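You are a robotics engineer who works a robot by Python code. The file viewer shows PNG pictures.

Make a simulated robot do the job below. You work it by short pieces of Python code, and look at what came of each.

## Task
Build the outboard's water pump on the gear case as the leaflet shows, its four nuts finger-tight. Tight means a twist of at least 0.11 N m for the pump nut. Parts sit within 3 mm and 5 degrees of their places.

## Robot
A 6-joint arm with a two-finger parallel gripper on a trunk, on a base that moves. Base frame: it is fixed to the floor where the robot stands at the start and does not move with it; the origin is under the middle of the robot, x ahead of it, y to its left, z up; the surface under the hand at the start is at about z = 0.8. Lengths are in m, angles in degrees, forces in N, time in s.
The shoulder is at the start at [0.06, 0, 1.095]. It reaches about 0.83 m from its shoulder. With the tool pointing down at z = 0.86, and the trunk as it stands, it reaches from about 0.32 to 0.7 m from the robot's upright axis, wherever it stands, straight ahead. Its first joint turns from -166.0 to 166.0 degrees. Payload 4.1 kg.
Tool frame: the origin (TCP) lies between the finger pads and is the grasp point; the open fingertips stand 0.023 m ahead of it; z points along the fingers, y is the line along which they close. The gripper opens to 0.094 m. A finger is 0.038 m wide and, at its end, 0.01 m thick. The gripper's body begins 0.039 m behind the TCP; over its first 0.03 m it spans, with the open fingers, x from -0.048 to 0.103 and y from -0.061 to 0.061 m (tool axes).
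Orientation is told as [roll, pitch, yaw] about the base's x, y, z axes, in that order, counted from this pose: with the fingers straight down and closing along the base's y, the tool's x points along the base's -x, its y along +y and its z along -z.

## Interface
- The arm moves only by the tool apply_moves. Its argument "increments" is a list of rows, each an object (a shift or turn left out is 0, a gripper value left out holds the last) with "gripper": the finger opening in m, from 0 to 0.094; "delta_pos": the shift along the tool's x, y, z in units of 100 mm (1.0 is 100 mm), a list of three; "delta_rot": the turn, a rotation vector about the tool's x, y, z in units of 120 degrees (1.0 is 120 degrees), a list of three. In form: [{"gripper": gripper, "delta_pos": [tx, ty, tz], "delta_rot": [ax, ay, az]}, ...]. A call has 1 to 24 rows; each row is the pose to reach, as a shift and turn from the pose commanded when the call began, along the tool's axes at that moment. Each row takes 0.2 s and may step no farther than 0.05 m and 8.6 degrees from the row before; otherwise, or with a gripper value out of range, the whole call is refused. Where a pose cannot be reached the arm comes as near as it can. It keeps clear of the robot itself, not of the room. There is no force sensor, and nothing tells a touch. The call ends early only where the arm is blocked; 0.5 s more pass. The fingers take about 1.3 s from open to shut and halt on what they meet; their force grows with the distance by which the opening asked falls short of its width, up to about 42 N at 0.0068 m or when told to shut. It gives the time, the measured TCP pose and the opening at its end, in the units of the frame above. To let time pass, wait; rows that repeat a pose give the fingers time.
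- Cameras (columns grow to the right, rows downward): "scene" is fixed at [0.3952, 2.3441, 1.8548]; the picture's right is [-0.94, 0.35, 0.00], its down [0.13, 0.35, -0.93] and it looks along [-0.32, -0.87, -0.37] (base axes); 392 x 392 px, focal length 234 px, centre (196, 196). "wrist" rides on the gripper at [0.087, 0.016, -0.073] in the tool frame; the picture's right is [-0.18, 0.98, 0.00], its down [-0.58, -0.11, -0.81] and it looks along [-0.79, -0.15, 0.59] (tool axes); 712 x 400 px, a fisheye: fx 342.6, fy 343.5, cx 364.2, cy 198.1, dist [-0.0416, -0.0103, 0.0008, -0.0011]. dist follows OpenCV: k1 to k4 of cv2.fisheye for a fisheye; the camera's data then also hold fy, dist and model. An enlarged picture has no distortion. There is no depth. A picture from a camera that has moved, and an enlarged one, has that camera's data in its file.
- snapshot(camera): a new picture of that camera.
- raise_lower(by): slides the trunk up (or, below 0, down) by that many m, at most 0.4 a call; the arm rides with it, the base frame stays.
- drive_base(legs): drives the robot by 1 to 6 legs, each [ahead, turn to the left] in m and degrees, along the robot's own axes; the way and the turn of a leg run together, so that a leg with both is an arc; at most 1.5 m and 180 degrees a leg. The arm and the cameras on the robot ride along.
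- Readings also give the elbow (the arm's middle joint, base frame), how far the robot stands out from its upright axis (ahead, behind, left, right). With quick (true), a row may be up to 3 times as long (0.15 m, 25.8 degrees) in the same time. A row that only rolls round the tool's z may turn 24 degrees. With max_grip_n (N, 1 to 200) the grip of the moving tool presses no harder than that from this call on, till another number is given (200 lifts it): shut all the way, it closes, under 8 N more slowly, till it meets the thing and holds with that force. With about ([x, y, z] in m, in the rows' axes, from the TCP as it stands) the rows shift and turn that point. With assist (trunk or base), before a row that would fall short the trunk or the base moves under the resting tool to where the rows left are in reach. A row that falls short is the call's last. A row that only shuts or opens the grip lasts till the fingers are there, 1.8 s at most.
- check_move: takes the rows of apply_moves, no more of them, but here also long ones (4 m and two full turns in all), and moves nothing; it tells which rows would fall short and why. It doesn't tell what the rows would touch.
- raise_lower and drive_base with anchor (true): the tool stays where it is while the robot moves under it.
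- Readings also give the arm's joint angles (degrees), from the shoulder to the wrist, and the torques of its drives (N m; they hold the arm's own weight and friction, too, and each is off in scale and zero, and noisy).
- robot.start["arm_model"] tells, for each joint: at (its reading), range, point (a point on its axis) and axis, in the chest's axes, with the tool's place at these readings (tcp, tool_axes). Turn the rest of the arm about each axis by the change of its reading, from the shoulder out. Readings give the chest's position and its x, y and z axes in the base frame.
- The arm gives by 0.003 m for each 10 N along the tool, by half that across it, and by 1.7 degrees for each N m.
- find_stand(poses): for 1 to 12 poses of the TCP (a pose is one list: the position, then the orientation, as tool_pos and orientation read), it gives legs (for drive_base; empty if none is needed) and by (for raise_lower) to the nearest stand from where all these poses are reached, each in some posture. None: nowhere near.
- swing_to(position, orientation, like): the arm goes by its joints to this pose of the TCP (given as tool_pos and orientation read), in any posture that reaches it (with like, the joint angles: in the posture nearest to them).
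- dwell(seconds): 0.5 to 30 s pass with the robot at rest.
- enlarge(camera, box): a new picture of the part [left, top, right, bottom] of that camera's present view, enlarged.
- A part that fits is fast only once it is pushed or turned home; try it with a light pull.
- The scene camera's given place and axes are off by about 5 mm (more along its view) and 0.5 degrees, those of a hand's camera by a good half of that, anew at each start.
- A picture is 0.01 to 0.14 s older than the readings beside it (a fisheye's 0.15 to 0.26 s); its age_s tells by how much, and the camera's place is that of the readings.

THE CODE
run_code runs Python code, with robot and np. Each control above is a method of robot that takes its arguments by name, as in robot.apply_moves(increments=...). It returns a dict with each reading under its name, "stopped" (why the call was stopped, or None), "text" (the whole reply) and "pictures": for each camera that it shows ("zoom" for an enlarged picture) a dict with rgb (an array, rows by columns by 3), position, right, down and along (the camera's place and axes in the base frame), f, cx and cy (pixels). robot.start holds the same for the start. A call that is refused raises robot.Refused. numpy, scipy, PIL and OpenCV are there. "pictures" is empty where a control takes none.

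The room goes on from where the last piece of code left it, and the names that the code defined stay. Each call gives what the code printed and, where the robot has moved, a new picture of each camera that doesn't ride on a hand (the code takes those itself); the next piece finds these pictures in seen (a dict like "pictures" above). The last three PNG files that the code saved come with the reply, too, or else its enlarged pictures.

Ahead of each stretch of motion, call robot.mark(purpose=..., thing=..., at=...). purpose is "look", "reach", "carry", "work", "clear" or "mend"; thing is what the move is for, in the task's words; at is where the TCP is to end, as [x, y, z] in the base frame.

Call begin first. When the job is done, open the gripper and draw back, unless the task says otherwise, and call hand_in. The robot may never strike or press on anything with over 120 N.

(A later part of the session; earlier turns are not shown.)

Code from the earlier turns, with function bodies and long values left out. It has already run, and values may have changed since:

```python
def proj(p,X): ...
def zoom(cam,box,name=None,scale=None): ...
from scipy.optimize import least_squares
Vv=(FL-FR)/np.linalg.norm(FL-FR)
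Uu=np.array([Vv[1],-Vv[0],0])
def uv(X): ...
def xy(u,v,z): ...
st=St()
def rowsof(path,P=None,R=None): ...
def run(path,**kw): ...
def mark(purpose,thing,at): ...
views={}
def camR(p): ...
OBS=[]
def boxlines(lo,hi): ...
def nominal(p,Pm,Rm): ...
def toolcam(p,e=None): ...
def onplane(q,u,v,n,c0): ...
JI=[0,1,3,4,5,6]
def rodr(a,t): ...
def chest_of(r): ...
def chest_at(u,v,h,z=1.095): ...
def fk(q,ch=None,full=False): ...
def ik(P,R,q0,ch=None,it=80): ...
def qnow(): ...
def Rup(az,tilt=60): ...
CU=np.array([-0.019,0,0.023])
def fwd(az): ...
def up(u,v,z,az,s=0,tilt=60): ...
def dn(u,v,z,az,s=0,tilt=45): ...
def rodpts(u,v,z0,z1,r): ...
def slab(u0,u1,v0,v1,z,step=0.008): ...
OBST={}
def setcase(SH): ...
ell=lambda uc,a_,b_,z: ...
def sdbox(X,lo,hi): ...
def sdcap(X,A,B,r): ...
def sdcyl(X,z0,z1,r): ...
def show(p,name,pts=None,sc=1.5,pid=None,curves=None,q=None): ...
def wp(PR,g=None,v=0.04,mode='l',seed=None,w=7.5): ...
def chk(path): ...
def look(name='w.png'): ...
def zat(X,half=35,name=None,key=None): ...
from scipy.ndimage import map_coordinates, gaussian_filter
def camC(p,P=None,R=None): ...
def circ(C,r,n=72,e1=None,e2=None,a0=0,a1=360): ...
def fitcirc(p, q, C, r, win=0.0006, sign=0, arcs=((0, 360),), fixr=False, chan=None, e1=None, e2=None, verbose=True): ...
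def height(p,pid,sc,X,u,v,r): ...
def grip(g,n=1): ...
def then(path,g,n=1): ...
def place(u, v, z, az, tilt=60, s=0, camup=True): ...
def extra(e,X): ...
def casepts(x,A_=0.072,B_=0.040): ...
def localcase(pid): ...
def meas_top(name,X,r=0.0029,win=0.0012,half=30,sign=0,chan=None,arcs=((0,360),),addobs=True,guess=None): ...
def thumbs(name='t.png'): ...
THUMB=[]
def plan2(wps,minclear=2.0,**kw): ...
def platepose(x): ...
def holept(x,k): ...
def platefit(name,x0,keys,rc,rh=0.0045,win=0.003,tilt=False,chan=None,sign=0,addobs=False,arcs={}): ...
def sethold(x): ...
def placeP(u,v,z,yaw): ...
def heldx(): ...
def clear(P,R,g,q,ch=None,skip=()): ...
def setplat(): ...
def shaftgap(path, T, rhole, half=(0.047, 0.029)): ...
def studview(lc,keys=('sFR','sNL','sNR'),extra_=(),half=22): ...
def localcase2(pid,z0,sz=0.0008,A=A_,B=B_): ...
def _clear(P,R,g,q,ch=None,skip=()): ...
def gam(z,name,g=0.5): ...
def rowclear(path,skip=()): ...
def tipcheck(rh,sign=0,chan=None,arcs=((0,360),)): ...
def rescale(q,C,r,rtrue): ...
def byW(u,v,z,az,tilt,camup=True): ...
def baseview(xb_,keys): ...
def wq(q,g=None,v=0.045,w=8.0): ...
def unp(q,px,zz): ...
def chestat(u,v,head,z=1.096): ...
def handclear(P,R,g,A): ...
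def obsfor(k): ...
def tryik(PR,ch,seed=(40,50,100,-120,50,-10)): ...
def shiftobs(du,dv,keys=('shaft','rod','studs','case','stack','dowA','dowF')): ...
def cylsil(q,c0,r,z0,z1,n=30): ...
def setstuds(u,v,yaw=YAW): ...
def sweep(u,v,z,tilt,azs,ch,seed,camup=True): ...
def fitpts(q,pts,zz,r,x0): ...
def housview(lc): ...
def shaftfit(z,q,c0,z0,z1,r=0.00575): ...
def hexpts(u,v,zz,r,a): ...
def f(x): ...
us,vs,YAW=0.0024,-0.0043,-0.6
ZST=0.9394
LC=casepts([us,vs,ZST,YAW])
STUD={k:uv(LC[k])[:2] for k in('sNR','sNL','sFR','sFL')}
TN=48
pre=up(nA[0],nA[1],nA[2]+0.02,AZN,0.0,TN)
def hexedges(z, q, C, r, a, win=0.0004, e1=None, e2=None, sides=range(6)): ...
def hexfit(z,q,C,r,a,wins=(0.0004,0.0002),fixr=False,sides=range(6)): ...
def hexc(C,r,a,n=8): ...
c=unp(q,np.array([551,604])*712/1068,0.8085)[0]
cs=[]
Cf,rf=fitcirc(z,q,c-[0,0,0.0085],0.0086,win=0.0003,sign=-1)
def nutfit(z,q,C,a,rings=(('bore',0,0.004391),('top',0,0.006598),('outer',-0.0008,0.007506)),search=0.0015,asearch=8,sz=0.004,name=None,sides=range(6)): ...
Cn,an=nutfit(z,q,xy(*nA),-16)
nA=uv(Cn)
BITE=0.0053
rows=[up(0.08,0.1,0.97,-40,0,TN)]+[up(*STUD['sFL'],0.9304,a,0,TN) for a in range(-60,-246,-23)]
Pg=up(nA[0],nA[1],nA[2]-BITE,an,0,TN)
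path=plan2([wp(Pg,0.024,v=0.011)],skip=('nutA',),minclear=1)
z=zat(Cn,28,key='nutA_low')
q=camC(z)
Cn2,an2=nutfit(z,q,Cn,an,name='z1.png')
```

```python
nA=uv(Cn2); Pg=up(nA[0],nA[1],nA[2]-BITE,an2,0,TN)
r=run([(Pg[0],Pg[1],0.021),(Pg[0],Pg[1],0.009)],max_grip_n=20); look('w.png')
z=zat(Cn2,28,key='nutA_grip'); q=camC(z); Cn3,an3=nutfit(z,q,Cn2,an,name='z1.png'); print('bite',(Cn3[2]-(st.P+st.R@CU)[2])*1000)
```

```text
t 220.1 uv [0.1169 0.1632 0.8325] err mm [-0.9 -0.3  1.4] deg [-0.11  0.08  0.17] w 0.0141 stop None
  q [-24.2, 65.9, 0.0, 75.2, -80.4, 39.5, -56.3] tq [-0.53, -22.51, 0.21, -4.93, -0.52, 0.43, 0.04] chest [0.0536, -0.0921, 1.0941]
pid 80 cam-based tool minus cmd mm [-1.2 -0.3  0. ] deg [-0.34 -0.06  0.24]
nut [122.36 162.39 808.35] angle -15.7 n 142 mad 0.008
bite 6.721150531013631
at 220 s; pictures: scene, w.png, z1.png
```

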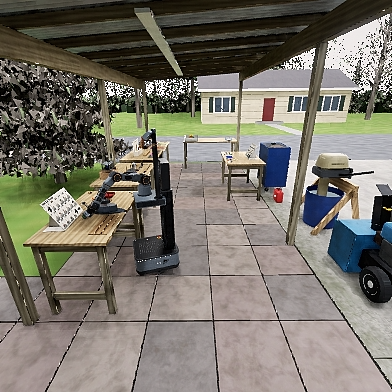

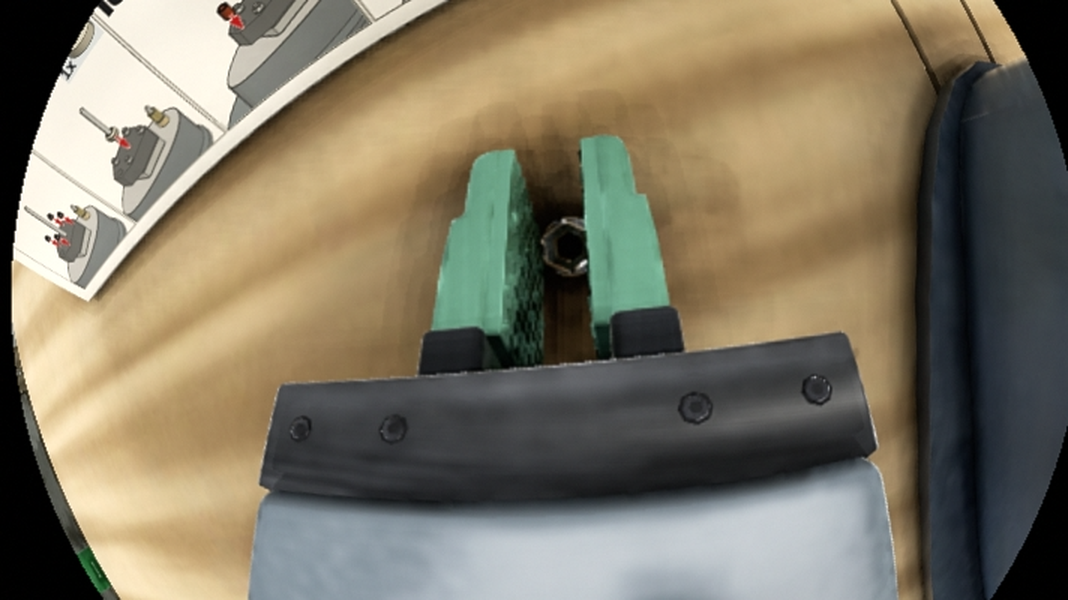

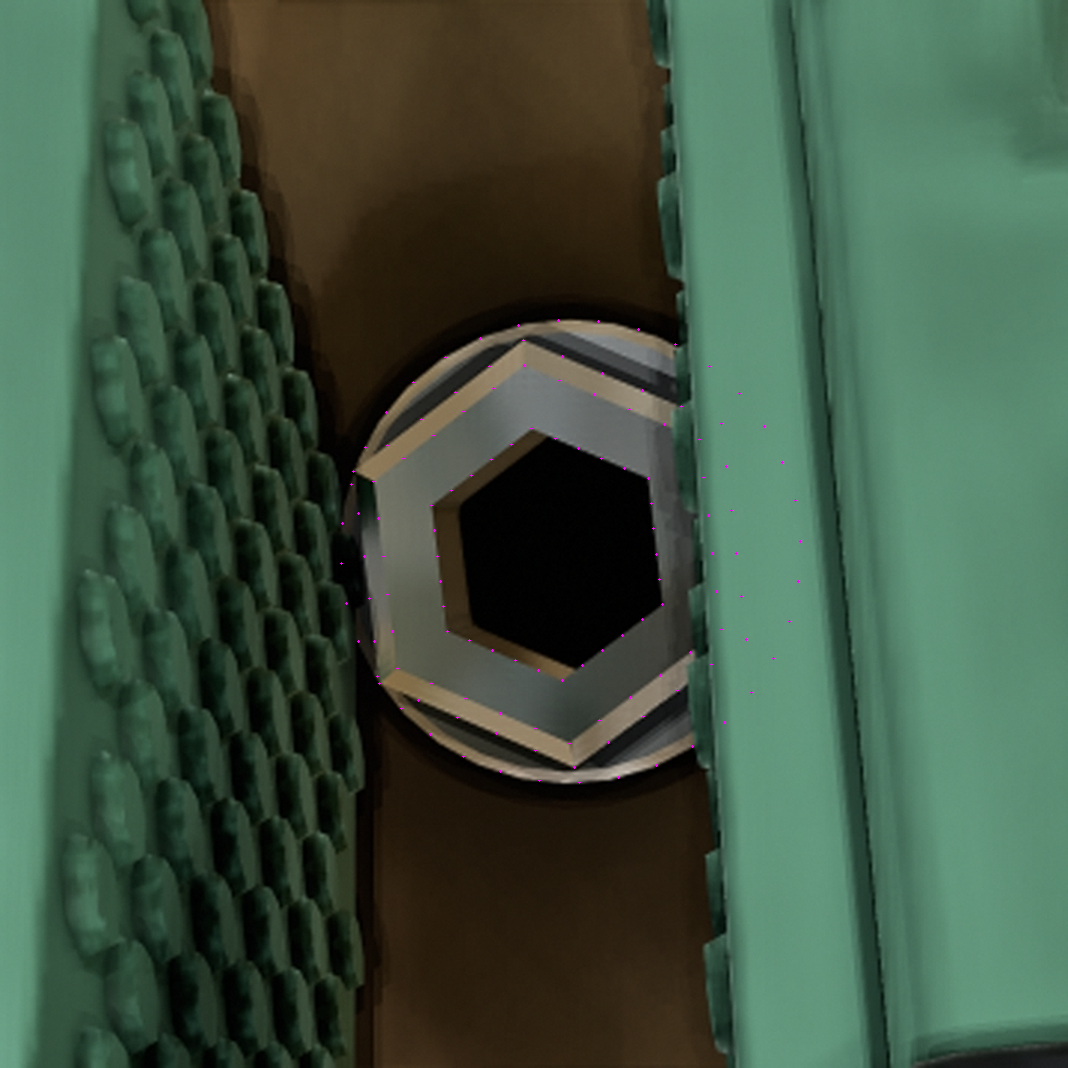

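```python
nA=uv(Cn3); Pg=up(nA[0],nA[1],nA[2]-0.0049,an3,0,TN)
mark('mend','pump nut',Pg[0])
r=run([(st.P,st.R,0.019),(Pg[0],Pg[1],0.019),(Pg[0],Pg[1],0.009)]); look('w.png')
z=zat(Cn2,28,key='nutA_grip'); q=camC(z); Cn3,an3=nutfit(z,q,Cn3,an,name='z1.png'); print('bite',(Cn3[2]-(st.P+st.R@CU)[2])*1000)
```

```text
t 222.1 uv [0.117  0.1653 0.8324] err mm [-1.1  1.7 -0.6] deg [-0.22 -0.09  0.2 ] w 0.0141 stop None
  q [-24.2, 65.7, 0.0, 75.3, -80.2, 39.6, -56.5] tq [-0.38, -22.61, 0.18, -5.45, -0.45, 0.46, 0.04] chest [0.0536, -0.0921, 1.0941]
pid 81 cam-based tool minus cmd mm [-1.9  1.2  0.8] deg [-0.21  0.03  0.25]
nut [122.81 162.37 808.54] angle -15.8 n 147 mad 0.007
bite 5.084017948393971
at 222 s; pictures: scene, w.png, z1.png
```

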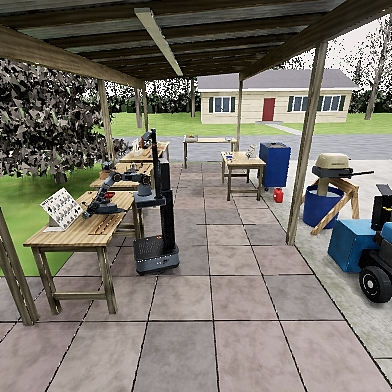

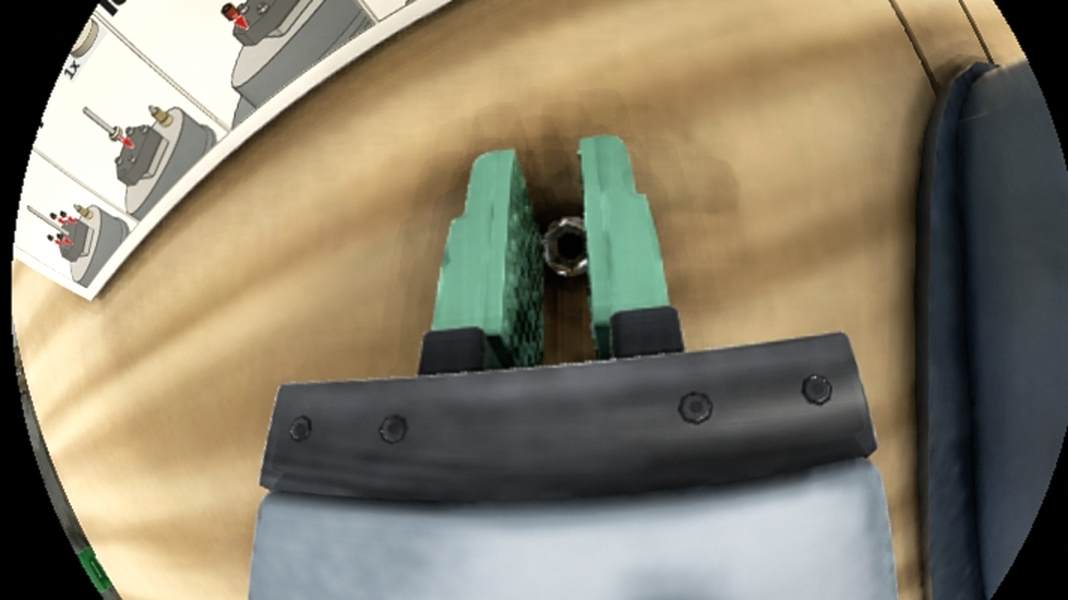

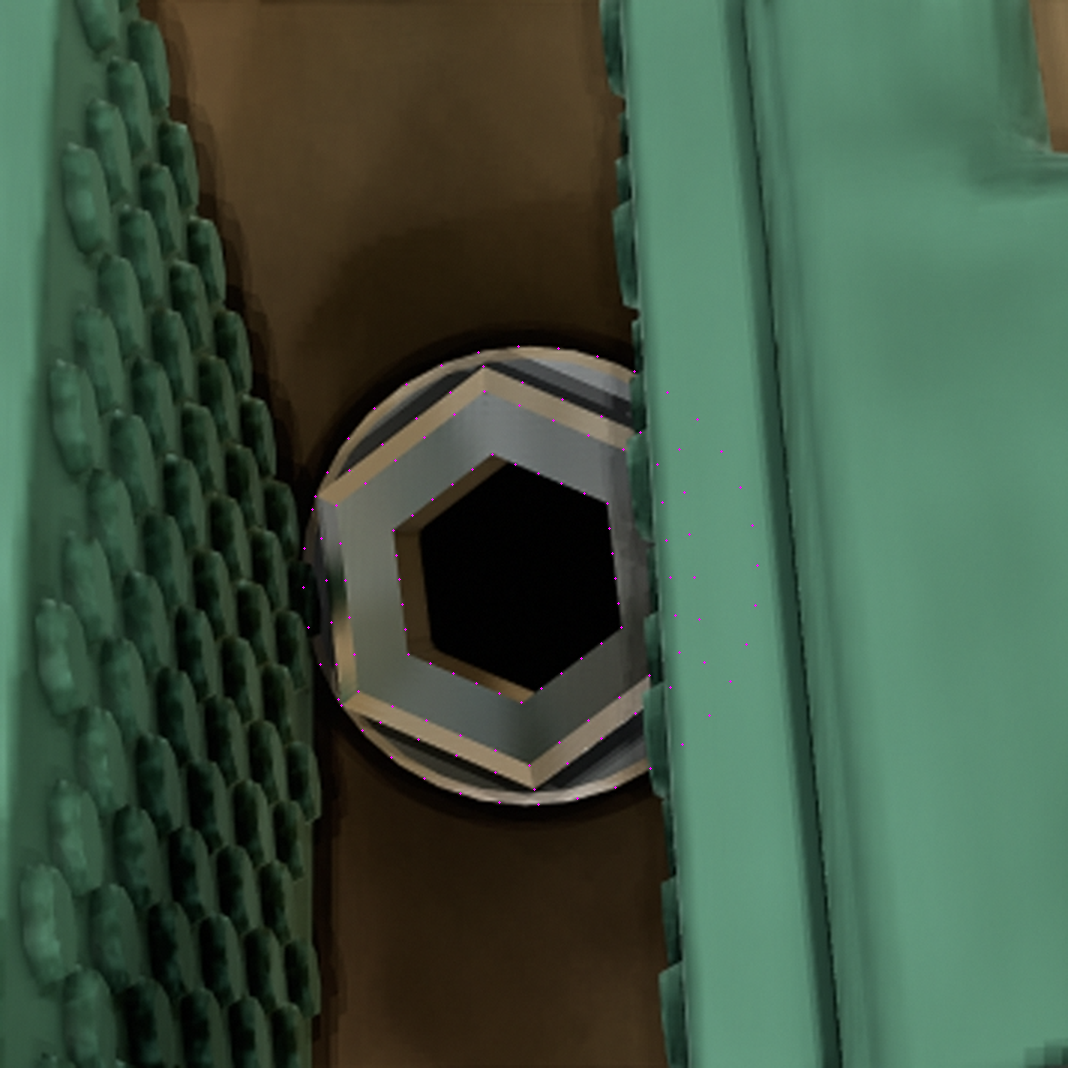

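```python
sethold(np.r_[uv(Cn3),an3,0,0]); OBST.pop('nutA'); st.box=((-0.008,-0.008,-0.009),(0.008,0.008,0)); st.boxskip=()
def planw(wps,w=0.0145,**kw):
    # plan with the true opening for clearance, then put the commanded one back
    g=st.g; path=plan2(wps,start=(st.P,st.R,w,qnow()),**kw); return [(p,r_,g) for p,r_,_ in path]
S=STUD['sFL']; Pe=placeP(S[0],S[1],ZST+0.012,-60)
path=planw([wp((st.P+[0,0,0.03],st.R),v=0.022),wp(placeP(0.06,0.09,0.955,-45),v=0.04),wp(placeP(S[0],S[1]+0.004,0.966,-60),v=0.03),wp(Pe,v=0.012)],minclear=1); rowclear(path); chk(path)
```

```text
11 rows; end q [-20.  39.  98. -54.  65. -49.] range [-25.  38.  75. -79.  40. -59.] [-20.  65.  98. -54.  66. -49.]
  clear [('part', 'sFL', 2.0, 10), ('tip', 'sFL', 8.2, 10), ('body', 'shaft', 9.3, 10), ('tip', 'bench', 11.7, 0), ('finger', 'shaft', 14.6, 10)]
6:12tip-bench 17:29tip-bench 30:55tip-bench 37:76bod-case 38:68tip-case 36:58tip-hous 30:40par-hous 29:19par-sFL 19:11par-sFL 9:5par-sFL 3:2par-sFL
every row is in reach
at 222 s; pictures: scene
```

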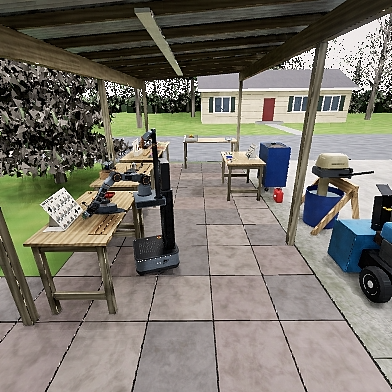

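```python
mark('carry','pump nut',placeP(S[0],S[1],ZST+0.007,-60)[0]); r=run(path); look('w.png')
H=st.P+st.R@st.hold
z=zat(H,28,key='n_top'); q=camC(z); Cn4,an4=nutfit(z,q,H,-60,search=0.0005)
show(z,'z1.png',q=q,curves=[hexc(Cn4,0.004391,an4,5),hexc(Cn4-[0,0,0.009],0.004391,an4,5),circ(xy(*S,ZST),0.00293,48)])
THUMB.clear(); n0=len(OBS)
for kk in('sFR','sNR','sNL'): meas_top(kk,LC[kk],r=0.00293,win=0.002,half=22)
meas_top('rod',LC['rod'],r=0.003,win=0.002,half=22); thumbs()
```

```text
t 224.6 uv [0.0345 0.0203 0.9759] err mm [-1.6  0.8  0.1] deg [ 0.02 -0.13  0.13] w 0.0141 stop None
  q [-19.9, 39.0, 0.0, 97.9, -54.5, 64.9, -48.3] tq [-0.09, -18.29, 0.25, -5.16, -0.65, 0.57, 0.04] chest [0.0538, -0.0921, 1.0941]
pid 82 cam-based tool minus cmd mm [-0.6 -0.5 -0.3] deg [ 0.05 -0.05  0.17]
nut [ 38.59  15.34 951.43] angle -60.0 n 138 mad 0.009
sFR [ 37.54 -23.62 939.4 ] dia 5.83 moved [-0.65  1.05]
sNR [-31.98 -25.9  939.4 ] dia 5.72 moved [ 1.83 -1.97]
sNL [-33.11  16.55 939.4 ] dia 5.86 moved [0.28 0.47]
rod [ 92.95  -4.44 924.96] dia 5.87 moved [-1.18  0.82]
at 225 s; pictures: scene, w.png, z1.png, t.png
```

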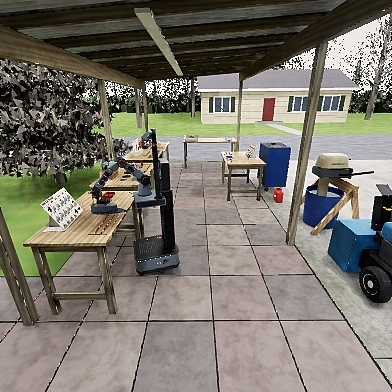

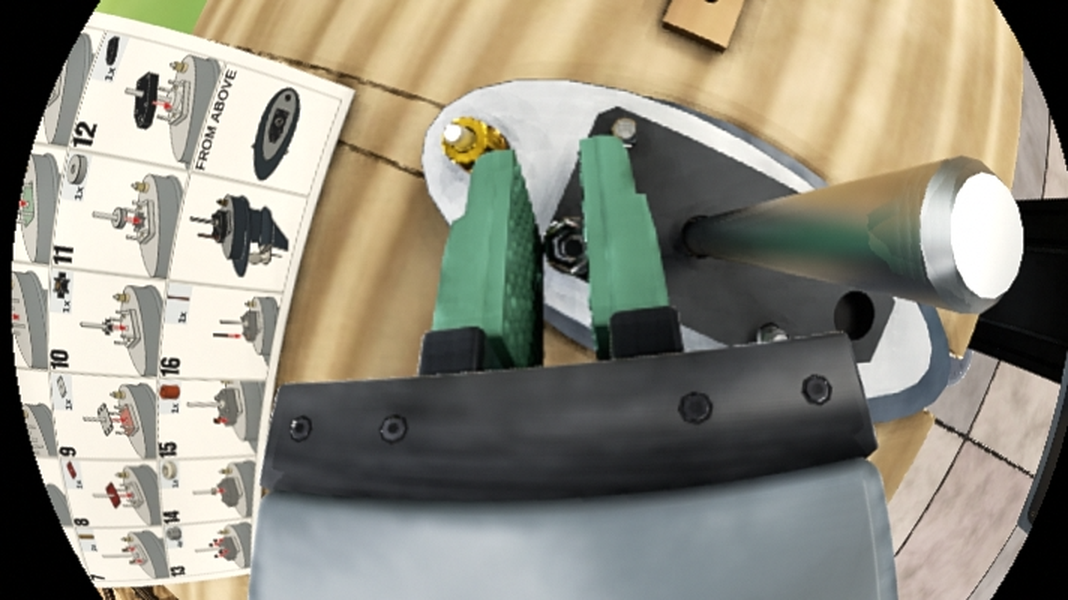

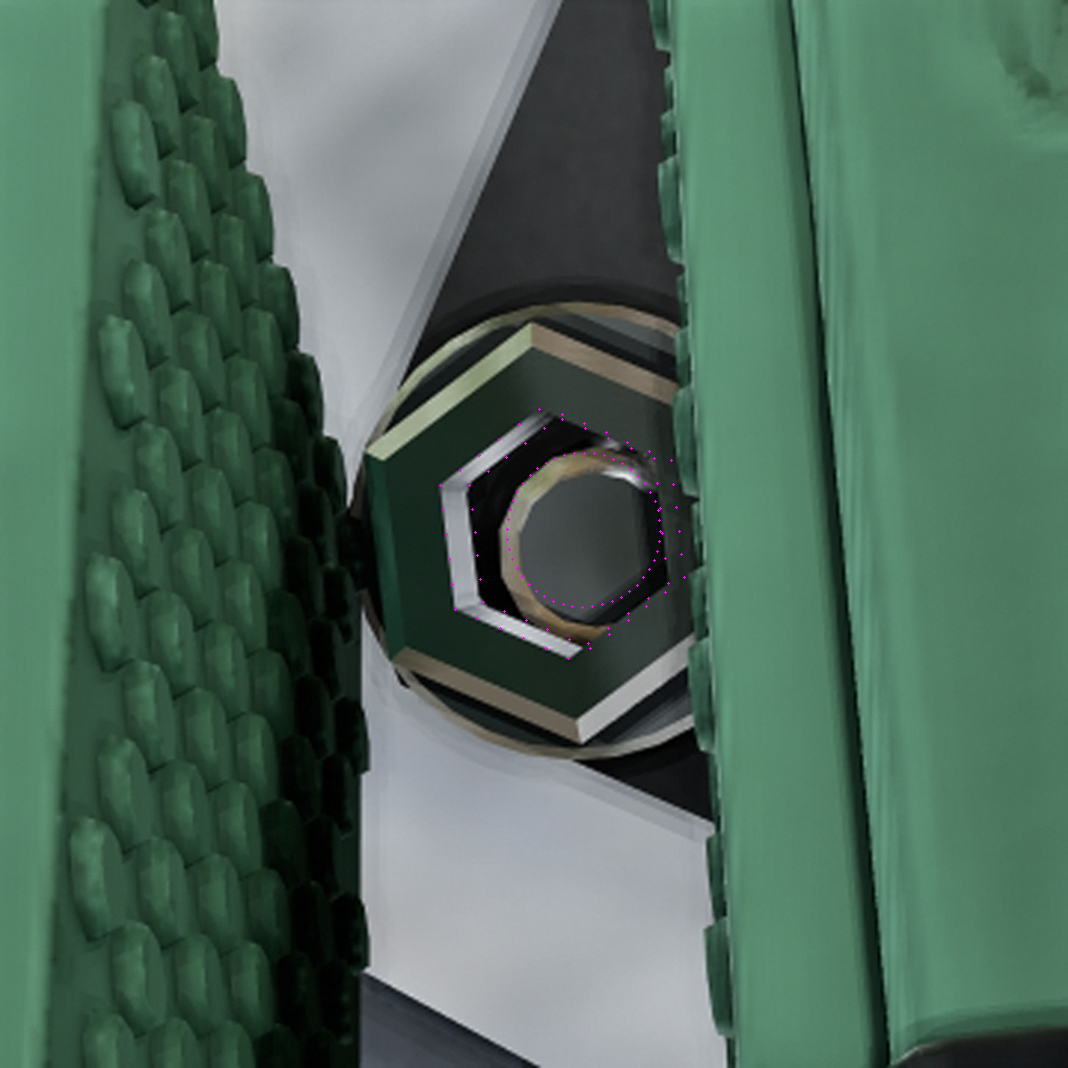

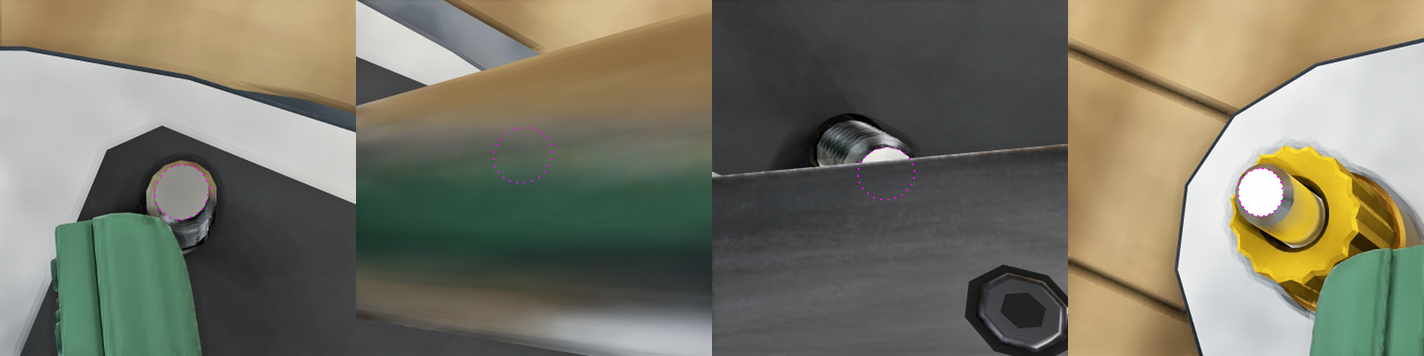

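```python
OBS[:]=[o for o in OBS if not(o[1]==st.pid and o[2]=='sNR')]
Cs,rs=meas_top('sFL',xy(*S,ZST),r=0.00293,win=0.0012,half=28,arcs=((-80,130),)); THUMB.clear()
xl=localcase2(st.pid,ZST,0.003); lc=casepts(xl); print((uv(lc['sFL'])*1000).round(2))
show(views['tmp'],'z1.png',q=camC(views['tmp']),curves=[circ(Cs,rs,36)])
```

```text
sFL [ 37.93  15.85 939.4 ] dia 5.8 moved [-0.68  0.53]
local case [  1.91  -3.7  937.48] -0.56 res [-0.5 -0.6  0.3  0.4  1.   0.4 -0.7 -0.1  0.2 -0.6]
[ 38.11  15.95 937.48]
at 225 s; pictures: z1.png
```

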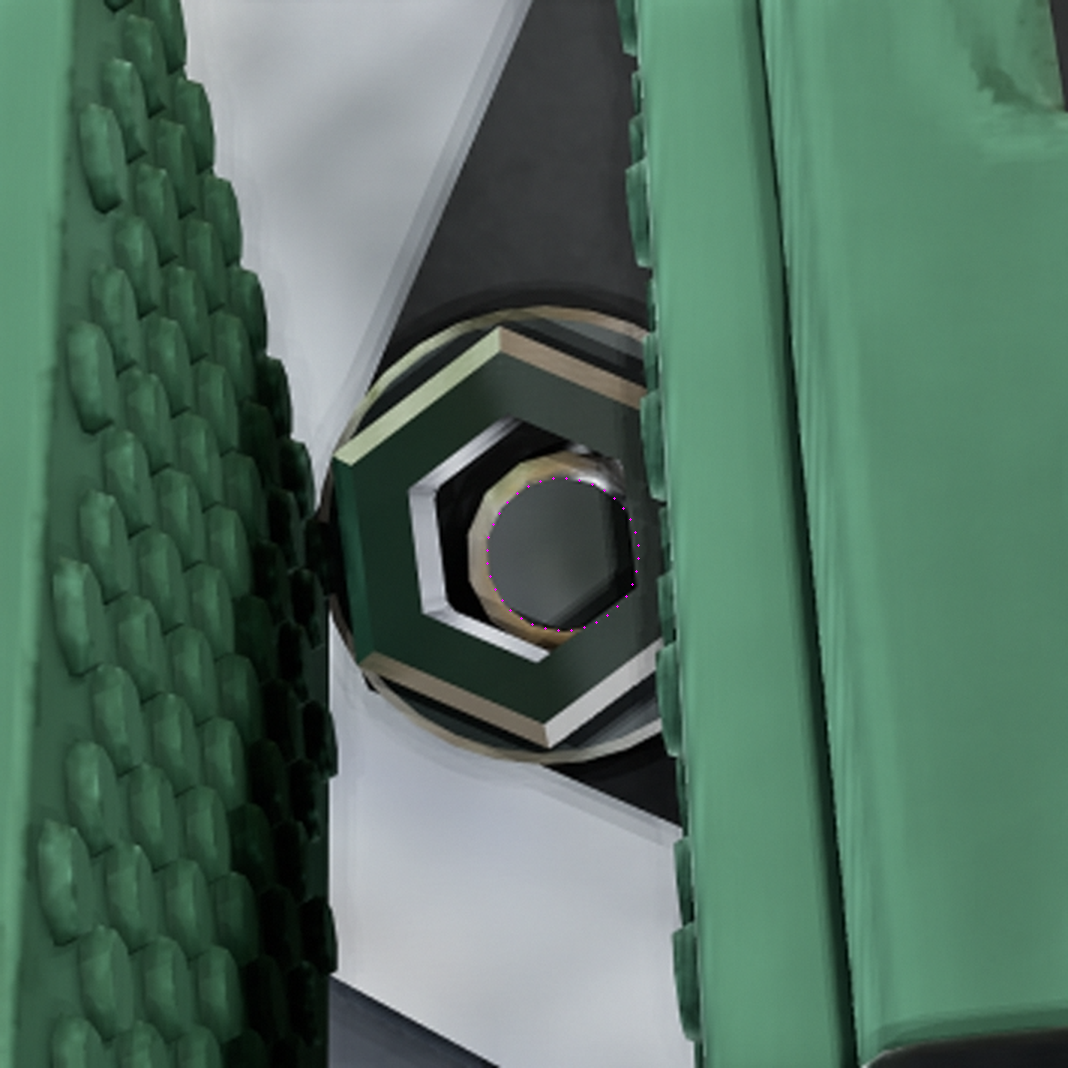

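```python
sethold(np.r_[uv(Cn4),an4,0,0]); S=np.array([0.0381,0.01595]); st.boxskip=('sFL','hous')
print(st.last['joint torques'])
path=planw([wp(placeP(S[0],S[1],0.9485,-60),v=0.003),wp(placeP(S[0],S[1],0.9428,-60),v=0.003)],minclear=1,skip=('sFL',)); r=run(path); look('w.png')
def nutlook(a,others=(),name='z1.png',half=28,search=0.0008,C=None,sz=0.004,asearch=8):
    H=st.P+st.R@st.hold if C is None else C
    z=zat(H,half,key='n_top'); q=camC(z); Cn,an=nutfit(z,q,H,a,search=search,sz=sz,asearch=asearch,name=name); xl=None
    if others:
        THUMB.clear()
        for kk in others: meas_top(kk,LC[kk]+st.dcase,r=0.00293 if kk!='rod' else 0.003,win=0.002,half=22)
        thumbs(); xl=localcase2(st.pid,ZST+st.dcase[2],0.004)
    return Cn,an,xl
st.dcase=xy(*xl[:3])-xy(us,vs,ZST)
Cn,an,xl=nutlook(-60,('sFR','sNL','rod')); print('nut top above stud top',(Cn[2]-xl[2])*1000)
zoom('scene',[98,196,110,208],'s.png',2)
```

```text
[-0.09, -18.29, 0.25, -5.16, -0.65, 0.57, 0.04]
5 rows; end q [-20.  40.  98. -55.  65. -48.] range [-20.  39.  98. -55.  65. -49.] [-20.  40.  98. -54.  65. -48.]
  clear [('body', 'shaft', 9.5, 0), ('tip', 'hous', 11.0, 4), ('camera', 'shaft', 13.5, 4), ('finger', 'shaft', 14.5, 1), ('block', 'shaft', 14.7, 0)]
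t 225.9 uv [0.0335 0.0185 0.967 ] err mm [-2.1 -1.5 -0.2] deg [ 0.02 -0.13  0.18] w 0.0141 stop None
  q [-20.0, 39.8, 0.0, 98.1, -54.8, 64.3, -47.4] tq [-0.3, -17.94, 0.14, -5.16, -0.63, 0.6, 0.04] chest [0.0536, -0.0921, 1.0941]
pid 83 cam-based tool minus cmd mm [-1.3  0.1  0.3] deg [ 0.05 -0.06  0.1 ]
nut [ 38.1   15.95 942.77] angle -60.0 n 136 mad 0.009
sFR [ 38.11 -23.83 937.48] dia 5.94 moved [0.41 0.25]
sNL [-32.04  16.02 937.48] dia 5.96 moved [ 1.84 -0.66]
rod [ 94.54  -4.3  923.04] dia 5.97 moved [0.9  0.36]
local case [  2.96  -3.99 935.85] -0.39 res [-10.   -4.8   2.4   4.2   8.8   0.6   1.1  -0.4]
nut top above stud top 6.919446331804413
at 226 s; pictures: scene, z1.png, t.png, s.png
```

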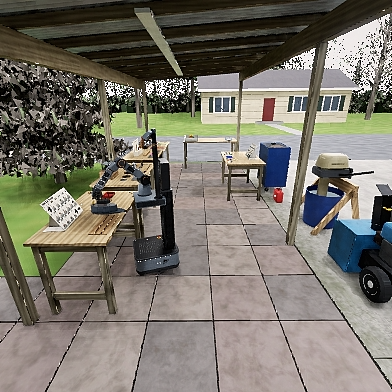

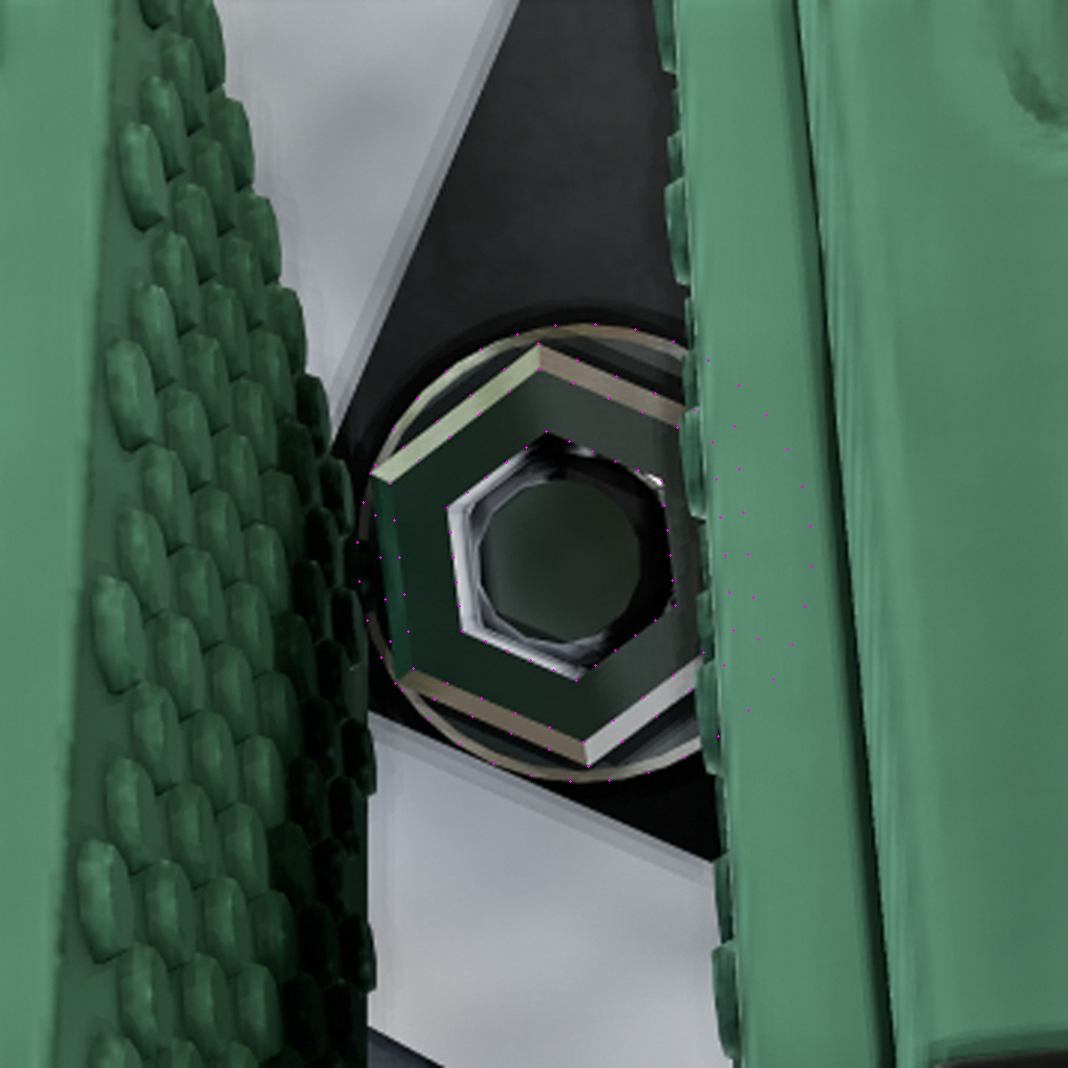

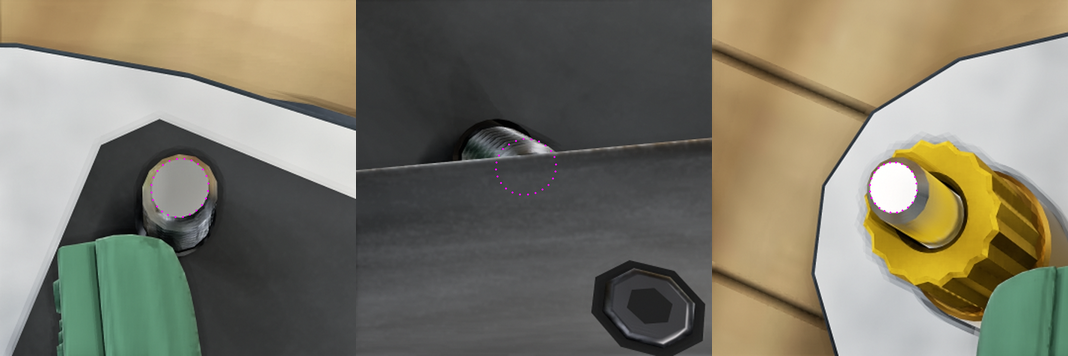

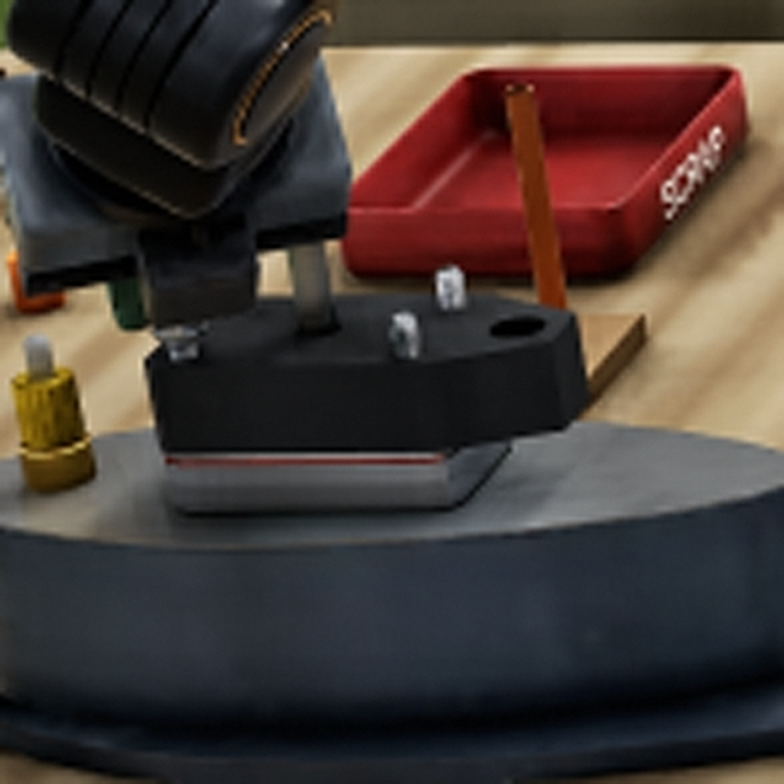

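```python
OBS[:]=[o for o in OBS if not(o[1]==st.pid and o[2]=='sNL')]
def jac(q=None):
    q=qnow() if q is None else q; p,R,pts,axs=fk(q,None,True); X=p+R@CU
    return np.cross(axs,X-pts),axs
def tq(r=None): return np.array((r or st.last)['joint torques'])[JI]
SIG=np.array([0.35,0.5,0.35,0.12,0.1,0.05])
def fz(t0,t1):
    J=jac()[0][:,2]; w=J/SIG; return float(-(w@((t1-t0)/SIG))/(w@w))
print(jac()[0].round(3))
t0=np.array([-0.2,-18.1,-5.16,-0.64,0.585,0.04]); zt=0.9428
for i in range(4):
    zt-=0.0018; P,R=placeP(S[0]+0.0003,S[1]-0.0001,zt,-60); r=run([(P,R,st.g)]); f=fz(t0,tq()); print(zt,'Fz',round(f,1))
    if abs(f)>2.5: break
look('w.png'); Cn,an,xl=nutlook(-60,('sFR','rod')); zoom('scene',[98,196,110,208],'s.png',2)
```

```text
[[ 0.015 -0.482  0.   ]
 [-0.149 -0.049 -0.463]
 [-0.355 -0.115 -0.235]
 [-0.13   0.076 -0.09 ]
 [-0.127 -0.126  0.092]
 [ 0.019  0.003  0.   ]]
t 226.4 uv [0.0352 0.0203 0.9647] err mm [-0.7  0.4 -0.7] deg [0.1  0.02 0.03] w 0.0141 stop None
  q [-20.0, 40.2, 0.0, 97.9, -54.8, 64.2, -47.3] tq [0.34, -18.95, 0.15, -5.62, -0.69, 0.58, 0.02] chest [0.0537, -0.092, 1.0941]
0.941 Fz -1.0
t 226.9 uv [0.0347 0.0202 0.9632] err mm [-1.2  0.2 -0.4] deg [0.1  0.02 0.03] w 0.0141 stop None
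  q [-20.0, 40.3, 0.0, 97.9, -54.9, 64.2, -47.2] tq [-0.51, -17.06, 0.01, -4.88, -0.67, 0.31, 0.14] chest [0.0535, -0.0921, 1.0942]
0.9391999999999999 Fz 1.8
t 227.4 uv [0.0347 0.0202 0.9632] err mm [-1.2  0.2  1.4] deg [-0.09 -0.08  0.01] w 0.0141 stop None
  q [-20.1, 40.4, 0.0, 97.8, -55.0, 64.2, -47.0] tq [-1.03, -14.03, 0.26, -4.03, 0.1, -0.24, 0.11] chest [0.0532, -0.0922, 1.0943]
0.9373999999999999 Fz 8.1
pid 84 cam-based tool minus cmd mm [-0.1  0.5  2.8] deg [-0.06 -0.04  0.11]
nut [ 38.39  15.9  937.27] angle -60.0 n 136 mad 0.01
sFR [ 37.88 -23.76 937.48] dia 5.85 moved [0.17 0.31]
rod [ 93.42  -4.54 923.04] dia 5.88 moved [-0.22  0.12]
local case [  2.19  -3.64 936.33] -0.62 res [ 0.  -0.  -0.   0.  -0.1 -0.3]
at 227 s; pictures: scene, z1.png, t.png, s.png
```

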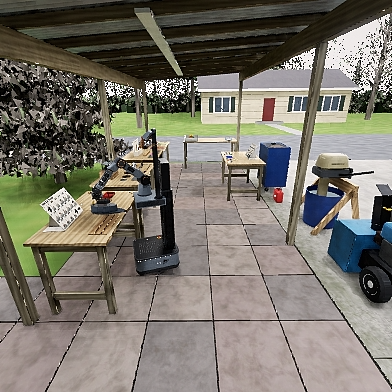

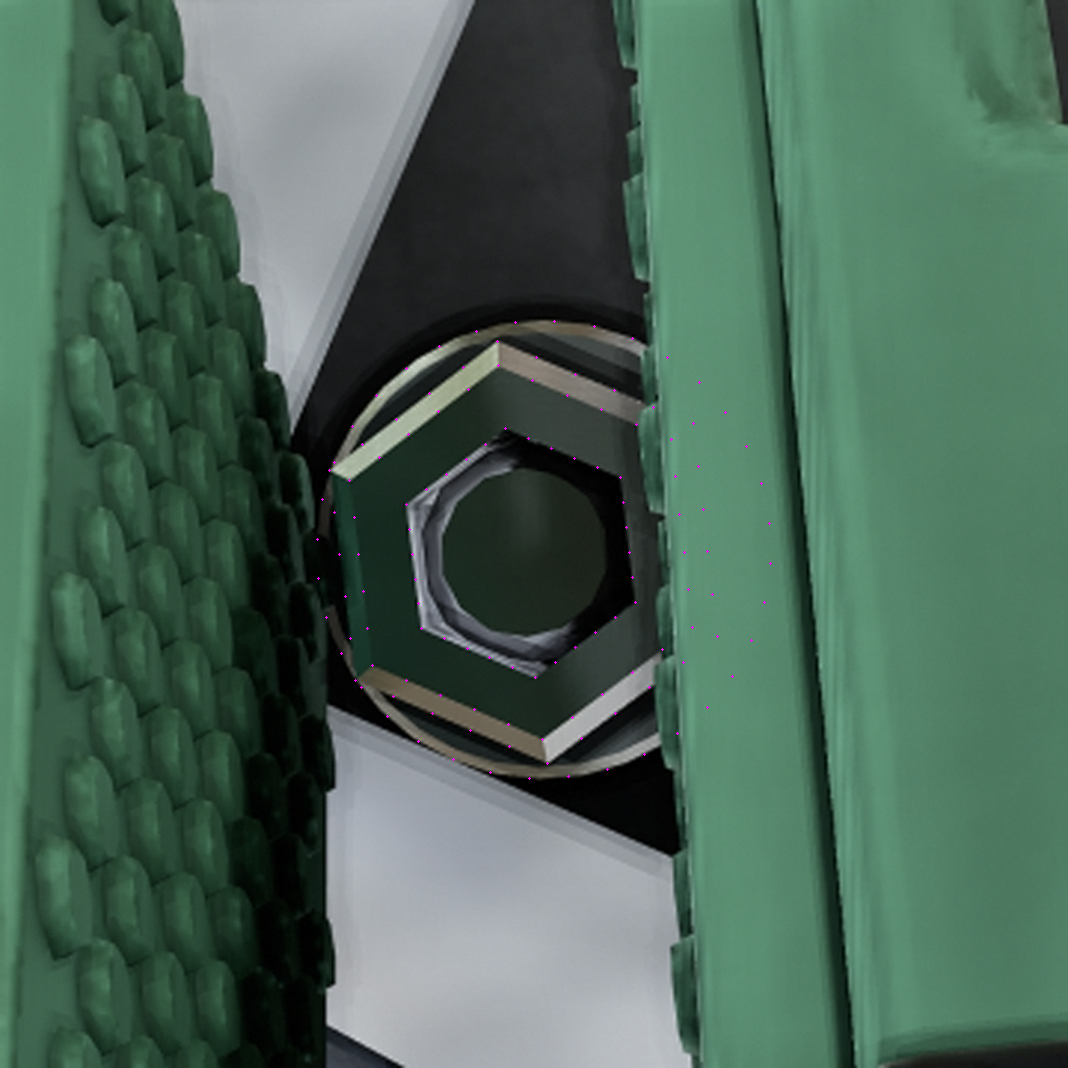

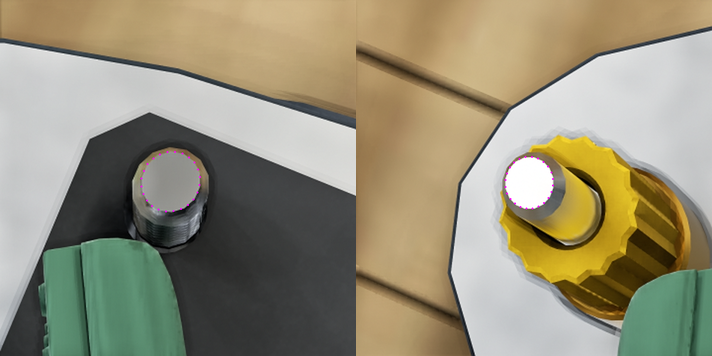

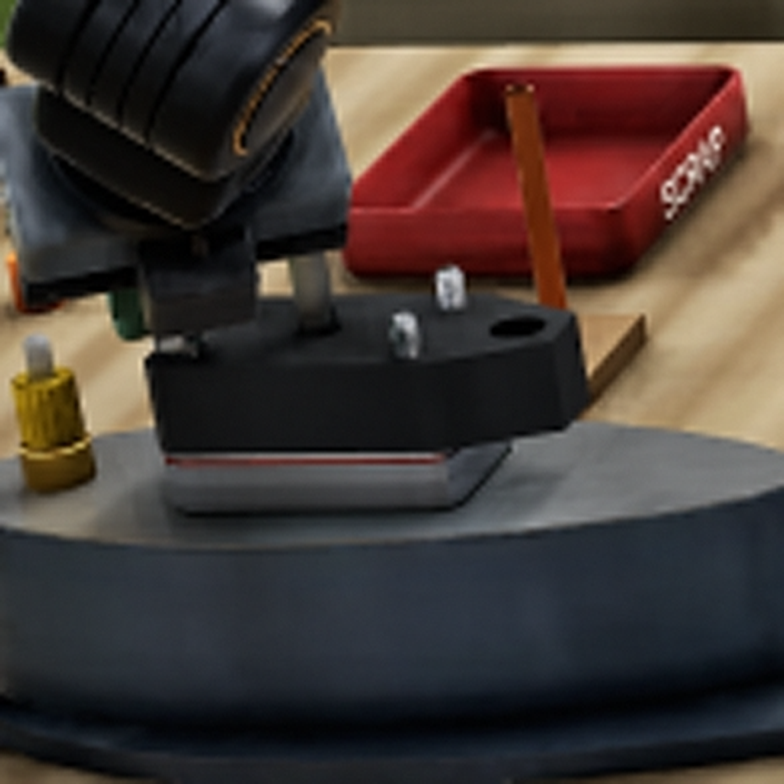

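```python
print(st.hold*1000, (st.R@(st.hold-CU))*1000)
def arc(posefn,a0,a1,g):
    n=int(np.ceil((abs(a1-a0)/8.55+0.9))); w=np.r_[0.55,np.ones(n-2),0.55]; t=np.cumsum(w)/w.sum()
    return [(*posefn(a0+(a1-a0)*t_,t_),g) for t_ in t]
def armcheck(path,g=None,skip=()):
    q=qnow(); worst=(1e9,); mx=0
    for p,r_,g_ in path:
        q,e=ik(p,r_,q); mx=max(mx,e); c_=_clear(p,r_,g_ if g is None else g,q,None,skip)[0]; worst=min(worst,c_)
    print('rows',len(path),'ik',round(mx*1000,2),'least gap',worst,'end q',q.round(0)); return mx,worst
S=np.array([0.0383,0.0159])
path=arc(lambda a,t:placeP(S[0],S[1],0.9378-0.0007*t,a),-60,-240,st.g); mx,w_=armcheck(path,0.015,('sFL',)); armcheck(path,0.021,('sFL',))
print(robot.check_move(increments=rowsof(path[:-1]))['text'])
```

```text
[-14.9163  -0.1018  19.8866] [ 0.1762 -0.3934  5.1181]
rows 22 ik 0.01 least gap (4.8, 'tip', 'shaft') end q [11. 46. 87. 44. 76. 44.]
rows 22 ik 0.01 least gap (3.3, 'tip', 'shaft') end q [11. 46. 87. 44. 76. 44.]
every row is in reach
at 227 s; pictures: scene
```

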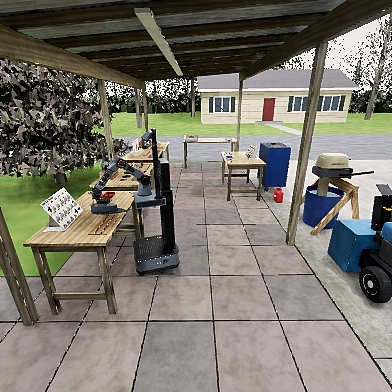

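```python
path=arc(lambda a,t:placeP(S[0],S[1],0.9378-0.0004*t,a),-60,-150,st.g)
mark('work','pump nut',path[-1][0]); r=run(path); look('w.png')
Cn,an,xl=nutlook(-150,('sFR','sNL')); zoom('scene',[98,196,110,208],'s.png',2)
```

```text
t 230.2 uv [0.0411 0.0189 0.9637] err mm [-1.3  0.5  1.9] deg [0.03 0.21 0.06] w 0.0141 stop None
  q [-5.7, 65.3, 0.0, 50.1, -5.5, 112.6, -6.7] tq [-0.23, -20.13, -0.1, -4.53, -0.11, -0.01, 0.06] chest [0.0532, -0.092, 1.0942]
pid 85 cam-based tool minus cmd mm [-1.1  0.7  2.2] deg [0.08 0.28 0.13]
nut [ 38.3   15.89 937.47] angle -149.2 n 144 mad 0.011
sFR [ 37.32 -23.72 937.48] dia 5.86 moved [-0.39  0.36]
sNL [-33.11  17.67 937.48] dia 5.85 moved [0.77 1.  ]
local case [  1.86  -3.27 936.31] -1.34 res [ 0.4  0.5 -0.4 -0.5 -3.7 -0.3]
at 230 s; pictures: scene, z1.png, t.png, s.png
```

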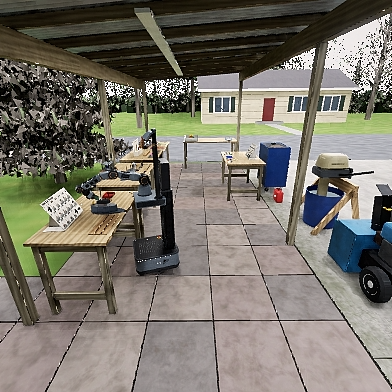

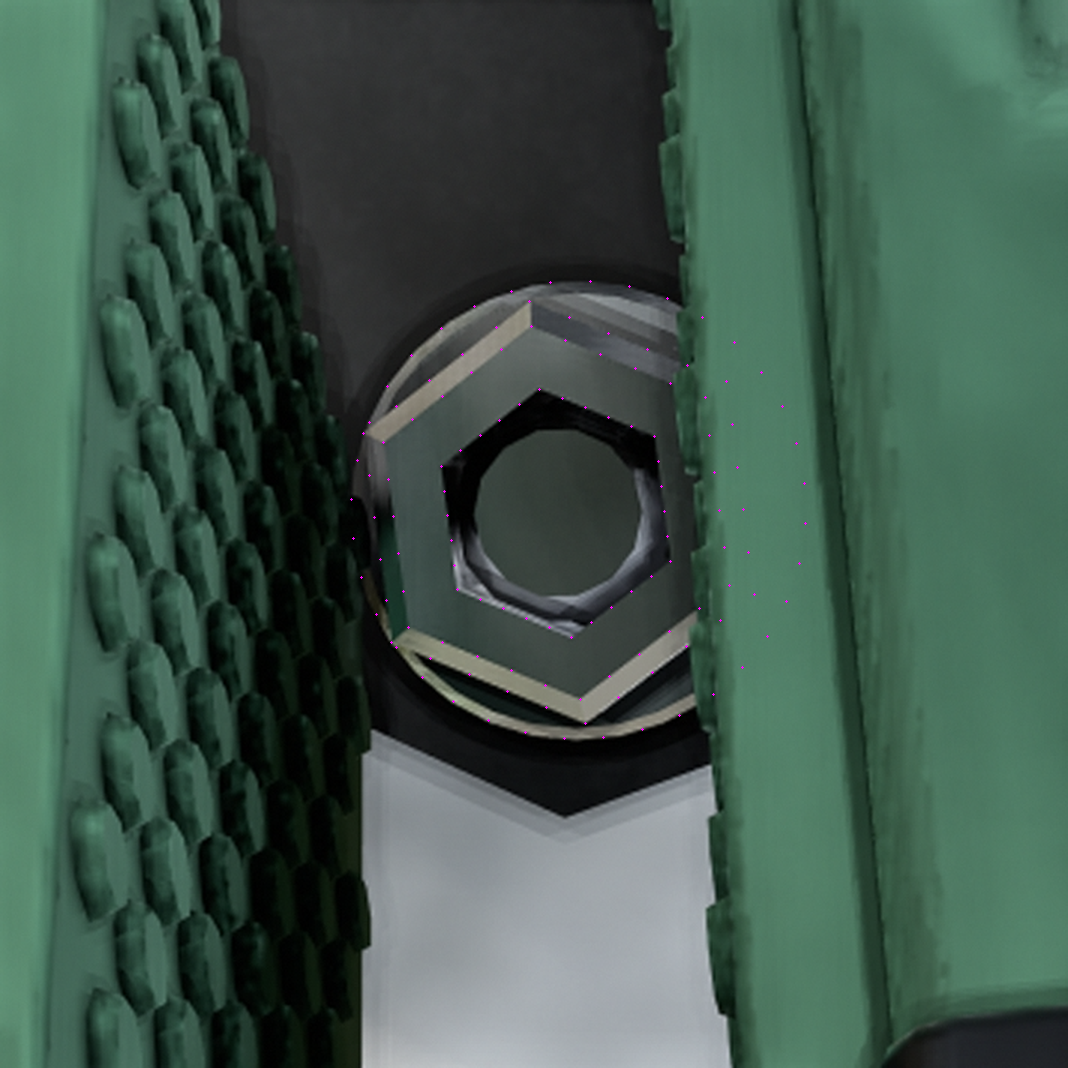

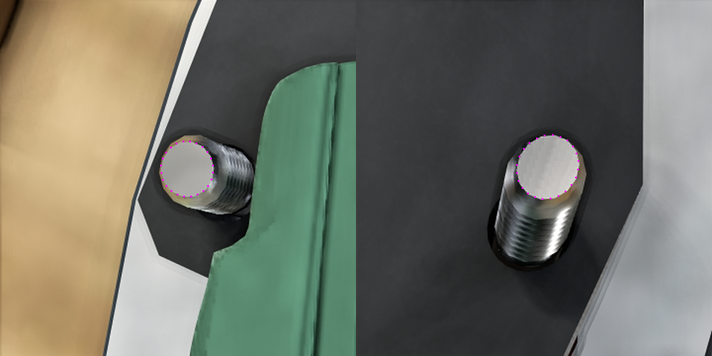

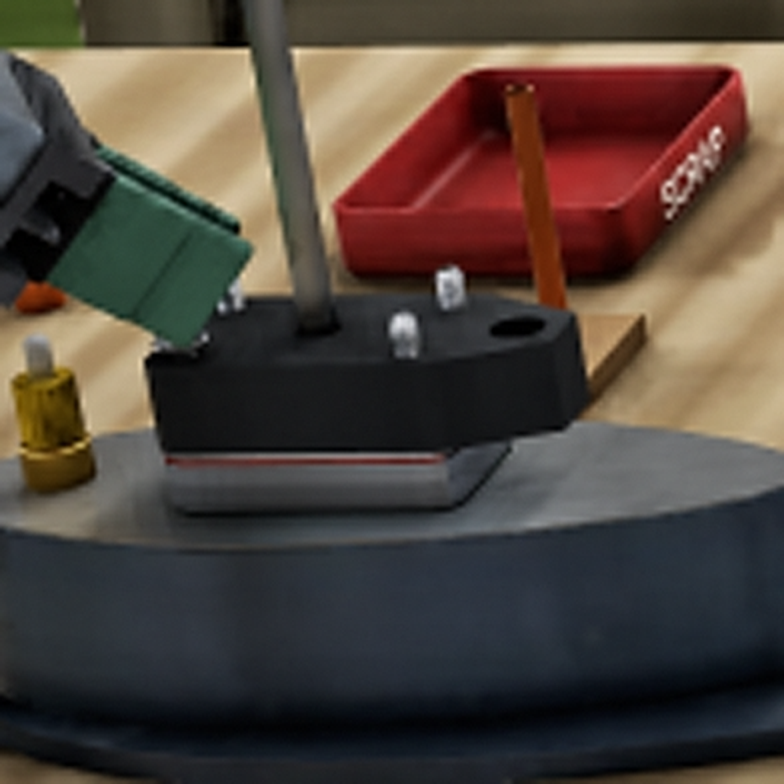

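```python
path=arc(lambda a,t:placeP(S[0],S[1],0.9374-0.0003*t,a),-150,-240,st.g)
mark('work','pump nut',path[-1][0]); r=run(path); look(None); Cn,an,_=nutlook(-240,name=None)
r=run(grip(0.021)); look('w.png')
Cn,an,xl=nutlook(-240,('sNL','rod'),search=0.002); zoom('scene',[98,196,110,208],'s.png',2)
```

```text
t 233.0 uv [0.0392 0.0121 0.9637] err mm [-1.6  0.3  2.2] deg [ 0.42 -0.06  0.28] w 0.0141 stop None
  q [11.3, 46.4, 0.0, 86.6, 44.7, 76.6, 43.3] tq [0.98, -17.53, -0.17, -4.28, 0.04, -0.2, 0.06] chest [0.0531, -0.092, 1.0941]
pid 86 cam-based tool minus cmd mm [-1.3  0.4  1.2] deg [ 0.39 -0.18  0.23]
nut [ 38.28  15.92 937.24] angle -238.5 n 144 mad 0.008
t 233.7 uv [0.0393 0.0109 0.9612] err mm [-1.5 -0.9 -0.3] deg [0.05 0.28 0.13] w 0.0211 stop None
  q [11.3, 46.5, 0.0, 86.7, 44.4, 76.4, 43.5] tq [-0.91, -20.44, 0.34, -5.46, 0.52, 0.59, 0.07] chest [0.0536, -0.0921, 1.094]
pid 87 cam-based tool minus cmd mm [-0.1 -0.6  0.3] deg [0.07 0.16 0.18]
nut [ 38.22  16.98 939.26] angle -238.3 n 159 mad 0.007
sNL [-34.28  17.72 937.48] dia 5.95 moved [-0.4   1.04]
rod [ 93.96  -6.73 923.04] dia 5.95 moved [ 0.32 -2.07]
local case [  1.89  -3.43 938.89] -1.86 res [-0.4  0.6  0.4 -0.7 -6.3  0.4]
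at 234 s; pictures: scene, z1.png, t.png, s.png
```

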